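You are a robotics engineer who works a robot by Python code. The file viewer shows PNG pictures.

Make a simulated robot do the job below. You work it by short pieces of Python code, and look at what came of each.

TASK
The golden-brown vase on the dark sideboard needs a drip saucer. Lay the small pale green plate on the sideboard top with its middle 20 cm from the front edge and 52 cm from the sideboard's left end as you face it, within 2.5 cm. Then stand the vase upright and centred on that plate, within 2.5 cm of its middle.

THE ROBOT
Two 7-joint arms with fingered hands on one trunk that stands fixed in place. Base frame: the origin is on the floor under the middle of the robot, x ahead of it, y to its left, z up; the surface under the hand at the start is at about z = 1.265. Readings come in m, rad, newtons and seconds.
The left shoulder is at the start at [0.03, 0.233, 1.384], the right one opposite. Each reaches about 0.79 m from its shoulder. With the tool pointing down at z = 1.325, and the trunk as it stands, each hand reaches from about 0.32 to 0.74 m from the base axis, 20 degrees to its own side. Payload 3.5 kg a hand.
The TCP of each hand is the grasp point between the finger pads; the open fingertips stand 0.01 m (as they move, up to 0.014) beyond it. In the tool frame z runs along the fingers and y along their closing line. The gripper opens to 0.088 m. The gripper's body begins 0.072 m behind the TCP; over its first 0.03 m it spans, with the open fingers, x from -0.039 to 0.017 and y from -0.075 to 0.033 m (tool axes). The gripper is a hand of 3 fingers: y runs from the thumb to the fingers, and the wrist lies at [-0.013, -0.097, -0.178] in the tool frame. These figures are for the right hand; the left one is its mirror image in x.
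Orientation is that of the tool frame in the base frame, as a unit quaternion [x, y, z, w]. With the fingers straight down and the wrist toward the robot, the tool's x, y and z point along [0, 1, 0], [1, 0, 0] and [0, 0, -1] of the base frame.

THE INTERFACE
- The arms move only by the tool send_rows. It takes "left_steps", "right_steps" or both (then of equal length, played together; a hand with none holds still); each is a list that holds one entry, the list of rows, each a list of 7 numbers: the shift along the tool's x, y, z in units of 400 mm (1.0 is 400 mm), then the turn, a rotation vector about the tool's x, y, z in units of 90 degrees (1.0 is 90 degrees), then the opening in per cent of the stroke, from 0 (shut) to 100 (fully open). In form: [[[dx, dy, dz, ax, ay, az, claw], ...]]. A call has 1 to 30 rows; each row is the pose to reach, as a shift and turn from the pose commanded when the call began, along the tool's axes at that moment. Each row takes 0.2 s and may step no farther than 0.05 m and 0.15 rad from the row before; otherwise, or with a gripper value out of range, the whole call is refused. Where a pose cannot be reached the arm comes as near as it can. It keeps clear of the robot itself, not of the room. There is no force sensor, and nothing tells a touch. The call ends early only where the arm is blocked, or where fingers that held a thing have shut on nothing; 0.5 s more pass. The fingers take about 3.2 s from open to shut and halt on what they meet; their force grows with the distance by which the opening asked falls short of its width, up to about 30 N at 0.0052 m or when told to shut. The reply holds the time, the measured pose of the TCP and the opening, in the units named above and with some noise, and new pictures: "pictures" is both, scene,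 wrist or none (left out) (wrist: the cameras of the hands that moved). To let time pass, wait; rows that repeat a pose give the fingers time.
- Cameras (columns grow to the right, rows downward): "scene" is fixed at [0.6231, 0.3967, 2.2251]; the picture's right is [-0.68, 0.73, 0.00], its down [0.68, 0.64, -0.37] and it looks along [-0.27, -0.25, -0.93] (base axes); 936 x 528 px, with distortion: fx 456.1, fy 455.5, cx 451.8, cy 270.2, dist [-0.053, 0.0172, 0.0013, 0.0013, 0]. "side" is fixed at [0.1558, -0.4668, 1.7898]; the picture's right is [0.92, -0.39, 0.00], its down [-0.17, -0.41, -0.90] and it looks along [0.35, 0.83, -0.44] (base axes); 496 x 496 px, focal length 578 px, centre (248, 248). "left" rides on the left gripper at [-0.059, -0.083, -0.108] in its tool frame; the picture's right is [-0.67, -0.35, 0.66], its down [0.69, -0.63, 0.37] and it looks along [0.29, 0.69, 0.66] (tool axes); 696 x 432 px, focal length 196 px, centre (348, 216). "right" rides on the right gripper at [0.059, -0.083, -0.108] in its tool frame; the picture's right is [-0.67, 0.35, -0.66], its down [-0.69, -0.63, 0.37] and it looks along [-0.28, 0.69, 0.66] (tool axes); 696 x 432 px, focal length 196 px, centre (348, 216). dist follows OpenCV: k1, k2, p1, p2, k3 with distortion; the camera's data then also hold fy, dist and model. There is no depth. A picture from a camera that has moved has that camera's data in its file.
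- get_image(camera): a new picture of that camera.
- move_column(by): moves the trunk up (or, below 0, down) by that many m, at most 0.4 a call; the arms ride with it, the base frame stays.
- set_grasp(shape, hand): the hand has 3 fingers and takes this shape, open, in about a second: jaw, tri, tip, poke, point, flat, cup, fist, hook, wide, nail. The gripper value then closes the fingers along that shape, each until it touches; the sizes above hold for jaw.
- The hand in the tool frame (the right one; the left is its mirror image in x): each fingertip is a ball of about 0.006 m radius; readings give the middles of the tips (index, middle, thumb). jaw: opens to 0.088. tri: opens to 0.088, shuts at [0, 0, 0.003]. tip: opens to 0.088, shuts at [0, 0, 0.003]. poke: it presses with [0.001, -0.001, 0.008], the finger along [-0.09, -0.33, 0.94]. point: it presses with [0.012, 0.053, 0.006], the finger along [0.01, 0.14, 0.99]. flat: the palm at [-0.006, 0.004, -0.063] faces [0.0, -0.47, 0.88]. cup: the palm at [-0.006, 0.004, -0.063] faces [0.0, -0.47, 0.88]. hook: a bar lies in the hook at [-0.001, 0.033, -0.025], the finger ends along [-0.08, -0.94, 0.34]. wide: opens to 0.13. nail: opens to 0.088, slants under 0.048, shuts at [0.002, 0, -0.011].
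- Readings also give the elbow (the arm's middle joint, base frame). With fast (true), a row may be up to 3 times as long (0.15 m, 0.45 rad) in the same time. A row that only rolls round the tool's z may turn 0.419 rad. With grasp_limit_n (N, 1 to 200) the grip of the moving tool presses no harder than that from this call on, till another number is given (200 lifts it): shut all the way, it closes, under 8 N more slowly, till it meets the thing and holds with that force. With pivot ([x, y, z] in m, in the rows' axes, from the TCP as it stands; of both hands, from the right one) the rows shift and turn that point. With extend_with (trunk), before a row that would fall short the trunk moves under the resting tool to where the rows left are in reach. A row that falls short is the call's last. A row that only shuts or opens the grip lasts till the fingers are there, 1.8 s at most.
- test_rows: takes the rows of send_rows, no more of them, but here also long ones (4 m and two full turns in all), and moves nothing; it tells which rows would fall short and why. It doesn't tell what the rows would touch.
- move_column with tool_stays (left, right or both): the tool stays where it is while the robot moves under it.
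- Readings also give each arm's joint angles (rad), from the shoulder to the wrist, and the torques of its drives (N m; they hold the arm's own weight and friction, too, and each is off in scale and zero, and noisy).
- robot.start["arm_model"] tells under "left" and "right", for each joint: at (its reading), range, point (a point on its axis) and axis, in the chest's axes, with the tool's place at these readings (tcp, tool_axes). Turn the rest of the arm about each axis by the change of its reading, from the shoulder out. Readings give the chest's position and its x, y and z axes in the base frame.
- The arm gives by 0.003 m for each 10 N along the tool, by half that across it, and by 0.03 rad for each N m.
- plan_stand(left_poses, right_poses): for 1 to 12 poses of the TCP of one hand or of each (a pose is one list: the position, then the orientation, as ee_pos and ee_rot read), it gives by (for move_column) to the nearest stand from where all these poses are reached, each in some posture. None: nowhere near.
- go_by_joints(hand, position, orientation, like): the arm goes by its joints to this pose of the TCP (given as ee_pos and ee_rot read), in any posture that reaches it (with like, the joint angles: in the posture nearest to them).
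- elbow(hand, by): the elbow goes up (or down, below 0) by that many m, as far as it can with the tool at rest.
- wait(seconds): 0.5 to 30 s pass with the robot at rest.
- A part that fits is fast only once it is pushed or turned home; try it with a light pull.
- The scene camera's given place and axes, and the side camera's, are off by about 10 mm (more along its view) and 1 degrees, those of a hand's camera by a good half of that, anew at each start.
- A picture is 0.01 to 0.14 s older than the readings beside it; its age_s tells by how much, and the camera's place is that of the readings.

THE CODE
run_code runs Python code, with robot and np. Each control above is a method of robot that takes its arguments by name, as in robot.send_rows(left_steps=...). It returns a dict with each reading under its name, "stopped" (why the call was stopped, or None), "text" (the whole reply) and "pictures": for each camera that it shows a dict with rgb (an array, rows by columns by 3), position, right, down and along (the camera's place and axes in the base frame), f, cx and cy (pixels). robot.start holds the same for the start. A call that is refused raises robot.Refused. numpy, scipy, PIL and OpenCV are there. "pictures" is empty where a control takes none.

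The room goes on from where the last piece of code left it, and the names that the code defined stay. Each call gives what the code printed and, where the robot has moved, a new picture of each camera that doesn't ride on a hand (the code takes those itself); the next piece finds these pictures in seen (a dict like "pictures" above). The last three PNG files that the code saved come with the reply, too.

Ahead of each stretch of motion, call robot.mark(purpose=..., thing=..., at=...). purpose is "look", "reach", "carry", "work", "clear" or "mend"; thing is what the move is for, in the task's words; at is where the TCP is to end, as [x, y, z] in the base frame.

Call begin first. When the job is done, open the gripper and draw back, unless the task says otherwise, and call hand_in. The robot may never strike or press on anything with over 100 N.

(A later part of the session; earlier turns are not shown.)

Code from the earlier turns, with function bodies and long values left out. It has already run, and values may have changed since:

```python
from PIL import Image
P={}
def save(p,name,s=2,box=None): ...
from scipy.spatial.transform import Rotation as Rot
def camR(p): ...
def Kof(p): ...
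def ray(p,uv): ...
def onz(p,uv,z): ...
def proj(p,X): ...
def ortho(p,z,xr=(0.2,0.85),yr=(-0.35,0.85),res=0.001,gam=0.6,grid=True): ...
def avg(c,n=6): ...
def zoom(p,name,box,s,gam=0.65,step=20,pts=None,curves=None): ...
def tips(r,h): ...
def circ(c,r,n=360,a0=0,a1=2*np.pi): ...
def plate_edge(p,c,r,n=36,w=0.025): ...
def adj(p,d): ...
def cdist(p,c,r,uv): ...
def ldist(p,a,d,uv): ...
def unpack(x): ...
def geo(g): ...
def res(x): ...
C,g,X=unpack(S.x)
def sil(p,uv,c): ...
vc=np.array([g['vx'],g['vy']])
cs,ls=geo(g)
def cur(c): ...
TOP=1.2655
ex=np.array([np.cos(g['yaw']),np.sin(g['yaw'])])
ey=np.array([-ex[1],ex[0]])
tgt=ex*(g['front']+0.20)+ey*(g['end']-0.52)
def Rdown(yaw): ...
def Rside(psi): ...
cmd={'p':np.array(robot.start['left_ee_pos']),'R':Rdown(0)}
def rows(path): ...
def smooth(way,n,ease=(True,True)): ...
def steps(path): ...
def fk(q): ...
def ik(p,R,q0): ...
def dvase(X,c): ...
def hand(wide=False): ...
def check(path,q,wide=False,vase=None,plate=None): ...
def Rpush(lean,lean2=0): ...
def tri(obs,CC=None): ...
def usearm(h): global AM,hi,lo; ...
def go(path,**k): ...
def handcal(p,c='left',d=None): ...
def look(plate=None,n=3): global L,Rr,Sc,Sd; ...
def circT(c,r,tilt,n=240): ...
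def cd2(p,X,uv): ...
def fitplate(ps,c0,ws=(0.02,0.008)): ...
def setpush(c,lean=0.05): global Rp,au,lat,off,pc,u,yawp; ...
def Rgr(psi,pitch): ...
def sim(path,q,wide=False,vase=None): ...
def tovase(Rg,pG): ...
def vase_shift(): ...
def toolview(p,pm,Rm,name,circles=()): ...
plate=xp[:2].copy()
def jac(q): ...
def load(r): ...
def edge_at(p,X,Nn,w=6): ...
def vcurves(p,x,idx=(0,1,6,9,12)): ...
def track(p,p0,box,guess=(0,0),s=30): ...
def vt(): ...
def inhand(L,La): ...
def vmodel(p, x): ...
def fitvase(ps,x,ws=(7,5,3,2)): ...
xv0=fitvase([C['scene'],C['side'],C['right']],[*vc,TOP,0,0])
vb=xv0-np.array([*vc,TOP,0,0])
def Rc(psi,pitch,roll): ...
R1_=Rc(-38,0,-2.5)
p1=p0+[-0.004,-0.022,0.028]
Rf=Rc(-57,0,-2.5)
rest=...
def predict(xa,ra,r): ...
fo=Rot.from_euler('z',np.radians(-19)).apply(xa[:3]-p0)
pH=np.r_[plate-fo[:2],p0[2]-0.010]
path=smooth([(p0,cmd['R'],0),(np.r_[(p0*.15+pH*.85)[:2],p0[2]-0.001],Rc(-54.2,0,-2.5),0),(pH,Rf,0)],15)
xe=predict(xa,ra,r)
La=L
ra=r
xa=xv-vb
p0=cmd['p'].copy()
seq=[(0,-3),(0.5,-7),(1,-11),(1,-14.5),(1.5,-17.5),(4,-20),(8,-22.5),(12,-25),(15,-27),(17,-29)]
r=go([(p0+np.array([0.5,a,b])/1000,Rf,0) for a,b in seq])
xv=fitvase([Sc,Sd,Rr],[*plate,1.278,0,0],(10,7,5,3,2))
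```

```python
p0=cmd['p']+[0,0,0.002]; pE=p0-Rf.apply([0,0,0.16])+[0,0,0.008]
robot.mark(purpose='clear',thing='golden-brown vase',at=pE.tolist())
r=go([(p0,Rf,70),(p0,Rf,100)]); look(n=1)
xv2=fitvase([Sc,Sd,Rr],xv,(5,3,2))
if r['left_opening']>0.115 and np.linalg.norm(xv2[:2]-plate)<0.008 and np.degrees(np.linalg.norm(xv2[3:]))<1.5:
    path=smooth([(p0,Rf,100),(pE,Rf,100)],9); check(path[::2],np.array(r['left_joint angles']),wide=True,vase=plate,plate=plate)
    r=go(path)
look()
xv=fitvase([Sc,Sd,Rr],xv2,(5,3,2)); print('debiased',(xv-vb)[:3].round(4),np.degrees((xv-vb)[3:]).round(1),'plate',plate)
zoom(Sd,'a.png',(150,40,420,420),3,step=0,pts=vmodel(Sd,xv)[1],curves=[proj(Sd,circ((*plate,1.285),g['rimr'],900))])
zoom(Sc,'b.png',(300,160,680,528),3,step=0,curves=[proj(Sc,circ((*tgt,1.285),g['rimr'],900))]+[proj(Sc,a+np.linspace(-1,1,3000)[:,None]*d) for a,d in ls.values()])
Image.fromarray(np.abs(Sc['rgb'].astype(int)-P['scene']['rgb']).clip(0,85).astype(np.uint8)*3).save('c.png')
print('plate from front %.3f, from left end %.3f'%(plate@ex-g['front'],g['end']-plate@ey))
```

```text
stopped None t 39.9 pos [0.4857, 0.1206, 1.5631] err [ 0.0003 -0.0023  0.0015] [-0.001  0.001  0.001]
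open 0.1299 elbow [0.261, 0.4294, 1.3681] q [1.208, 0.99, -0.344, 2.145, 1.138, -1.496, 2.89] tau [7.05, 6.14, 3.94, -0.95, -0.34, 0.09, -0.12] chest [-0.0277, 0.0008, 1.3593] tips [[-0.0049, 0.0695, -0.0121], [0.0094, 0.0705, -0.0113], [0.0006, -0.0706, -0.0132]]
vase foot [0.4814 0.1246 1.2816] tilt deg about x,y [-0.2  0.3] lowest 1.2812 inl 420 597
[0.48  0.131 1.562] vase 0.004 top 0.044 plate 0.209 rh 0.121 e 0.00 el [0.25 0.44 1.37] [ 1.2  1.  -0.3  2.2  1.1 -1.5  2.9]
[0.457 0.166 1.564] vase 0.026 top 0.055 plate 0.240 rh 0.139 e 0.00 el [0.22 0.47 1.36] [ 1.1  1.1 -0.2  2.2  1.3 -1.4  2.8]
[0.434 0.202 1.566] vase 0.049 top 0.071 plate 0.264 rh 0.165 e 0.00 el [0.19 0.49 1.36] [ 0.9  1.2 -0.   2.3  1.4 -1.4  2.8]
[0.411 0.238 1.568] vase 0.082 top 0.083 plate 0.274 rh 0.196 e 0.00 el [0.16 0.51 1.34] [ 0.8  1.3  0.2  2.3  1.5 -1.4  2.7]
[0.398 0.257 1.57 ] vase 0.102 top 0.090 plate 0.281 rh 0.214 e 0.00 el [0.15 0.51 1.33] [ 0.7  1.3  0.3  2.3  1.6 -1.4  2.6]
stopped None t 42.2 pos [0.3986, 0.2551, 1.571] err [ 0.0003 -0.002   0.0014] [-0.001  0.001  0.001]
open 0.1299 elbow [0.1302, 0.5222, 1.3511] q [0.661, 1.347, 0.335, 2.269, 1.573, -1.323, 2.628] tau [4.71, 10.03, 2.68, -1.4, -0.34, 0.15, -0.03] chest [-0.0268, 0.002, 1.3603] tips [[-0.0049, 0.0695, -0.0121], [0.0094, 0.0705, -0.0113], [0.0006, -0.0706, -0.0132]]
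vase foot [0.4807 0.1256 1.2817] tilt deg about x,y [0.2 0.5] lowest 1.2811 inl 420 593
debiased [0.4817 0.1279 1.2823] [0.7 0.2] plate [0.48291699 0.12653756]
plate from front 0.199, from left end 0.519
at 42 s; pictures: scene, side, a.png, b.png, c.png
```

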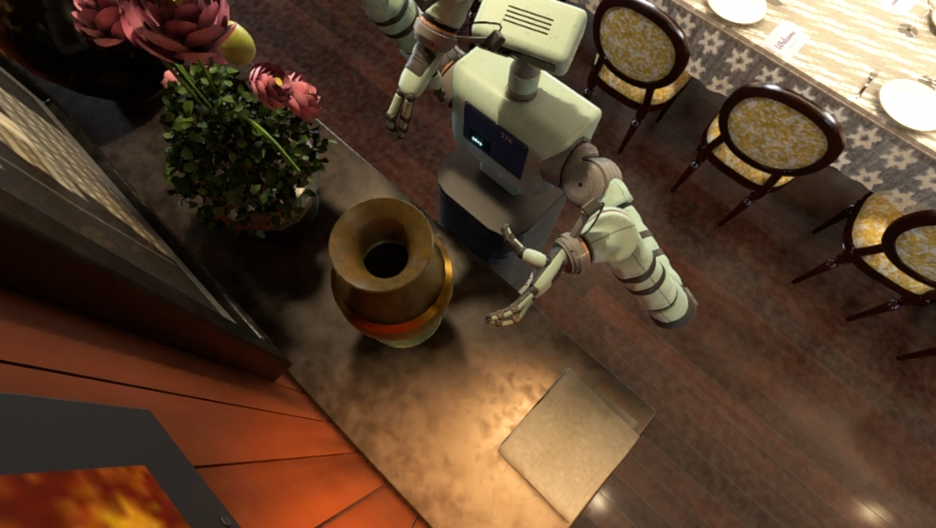

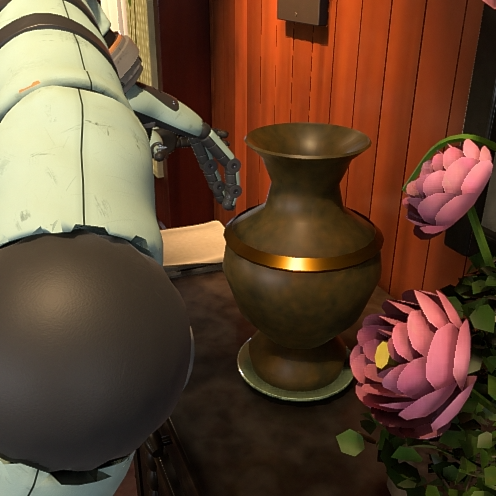

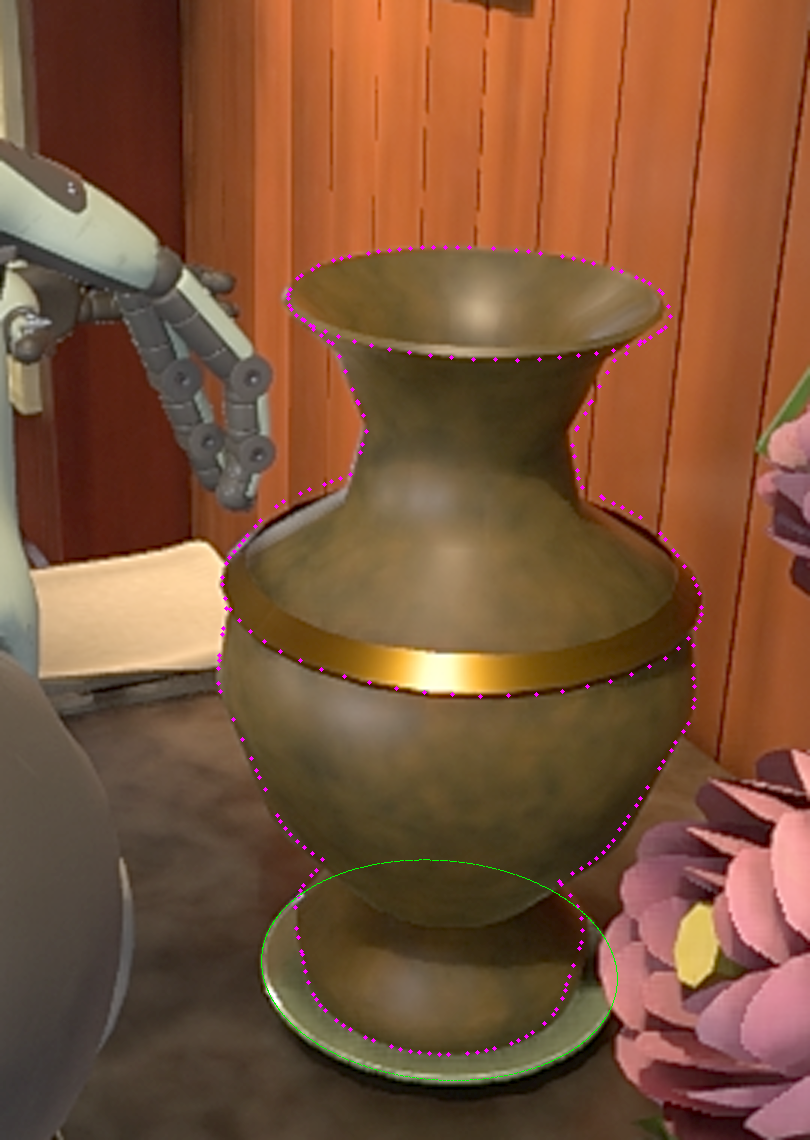

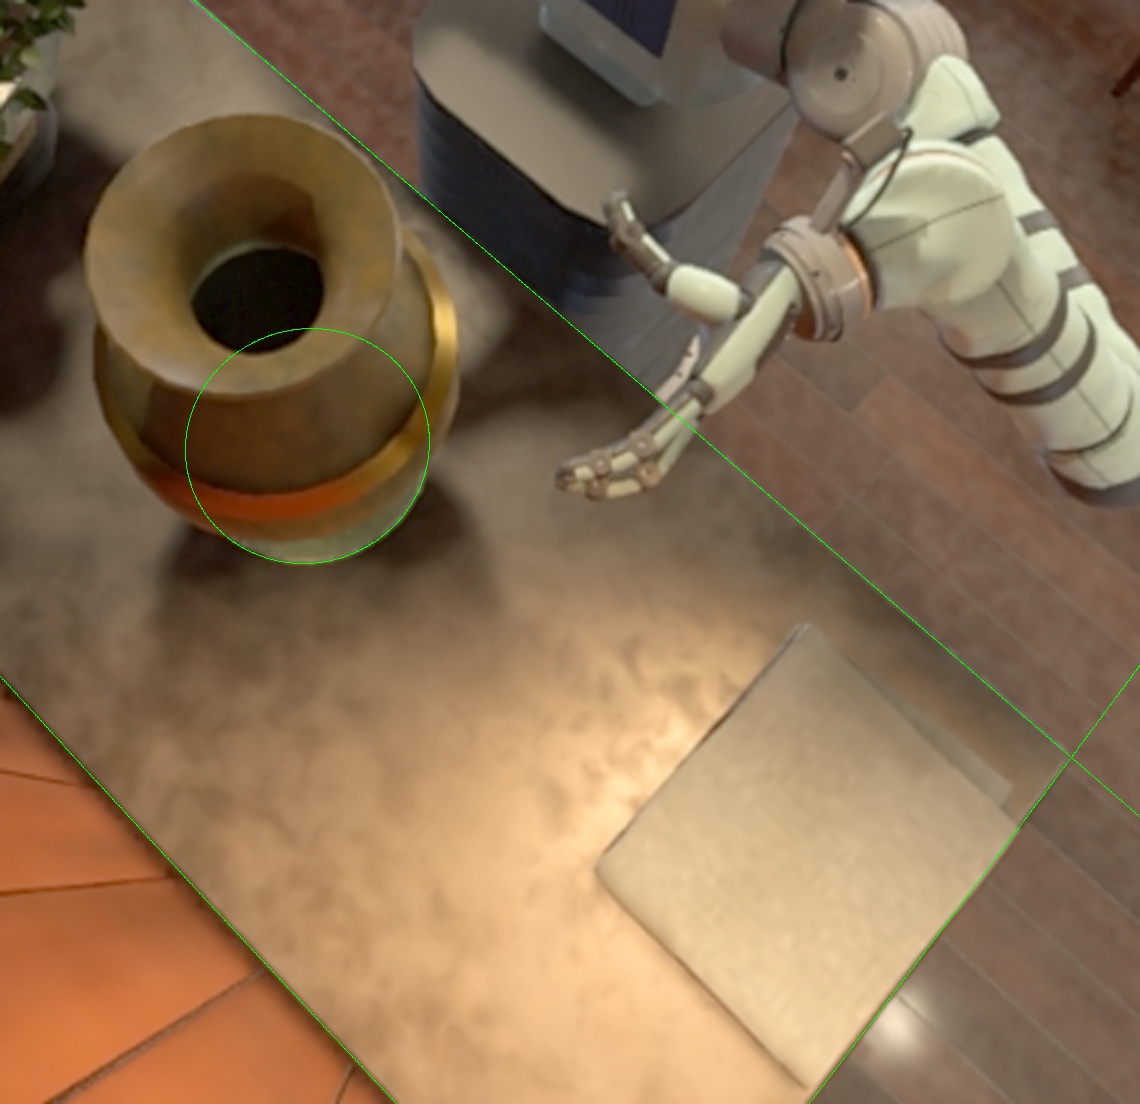

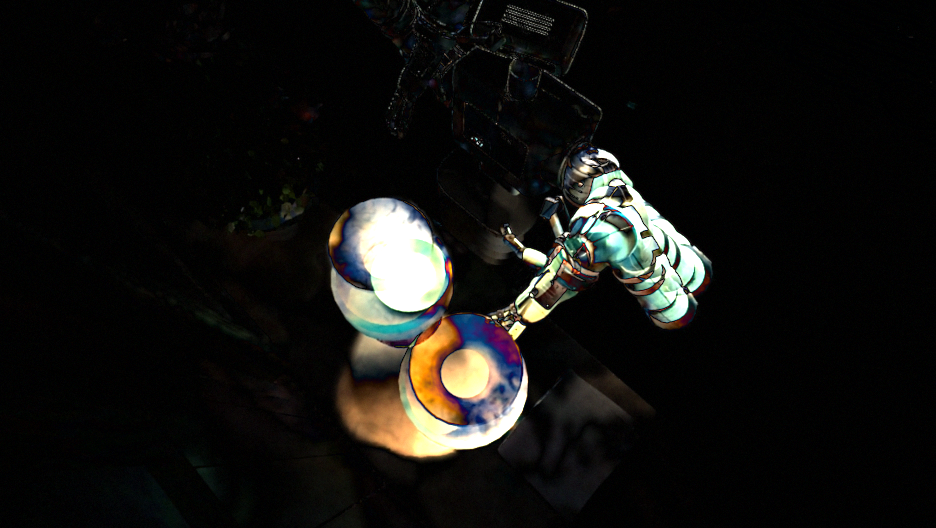

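Request:
hand_in()

```text
Handed in.
```

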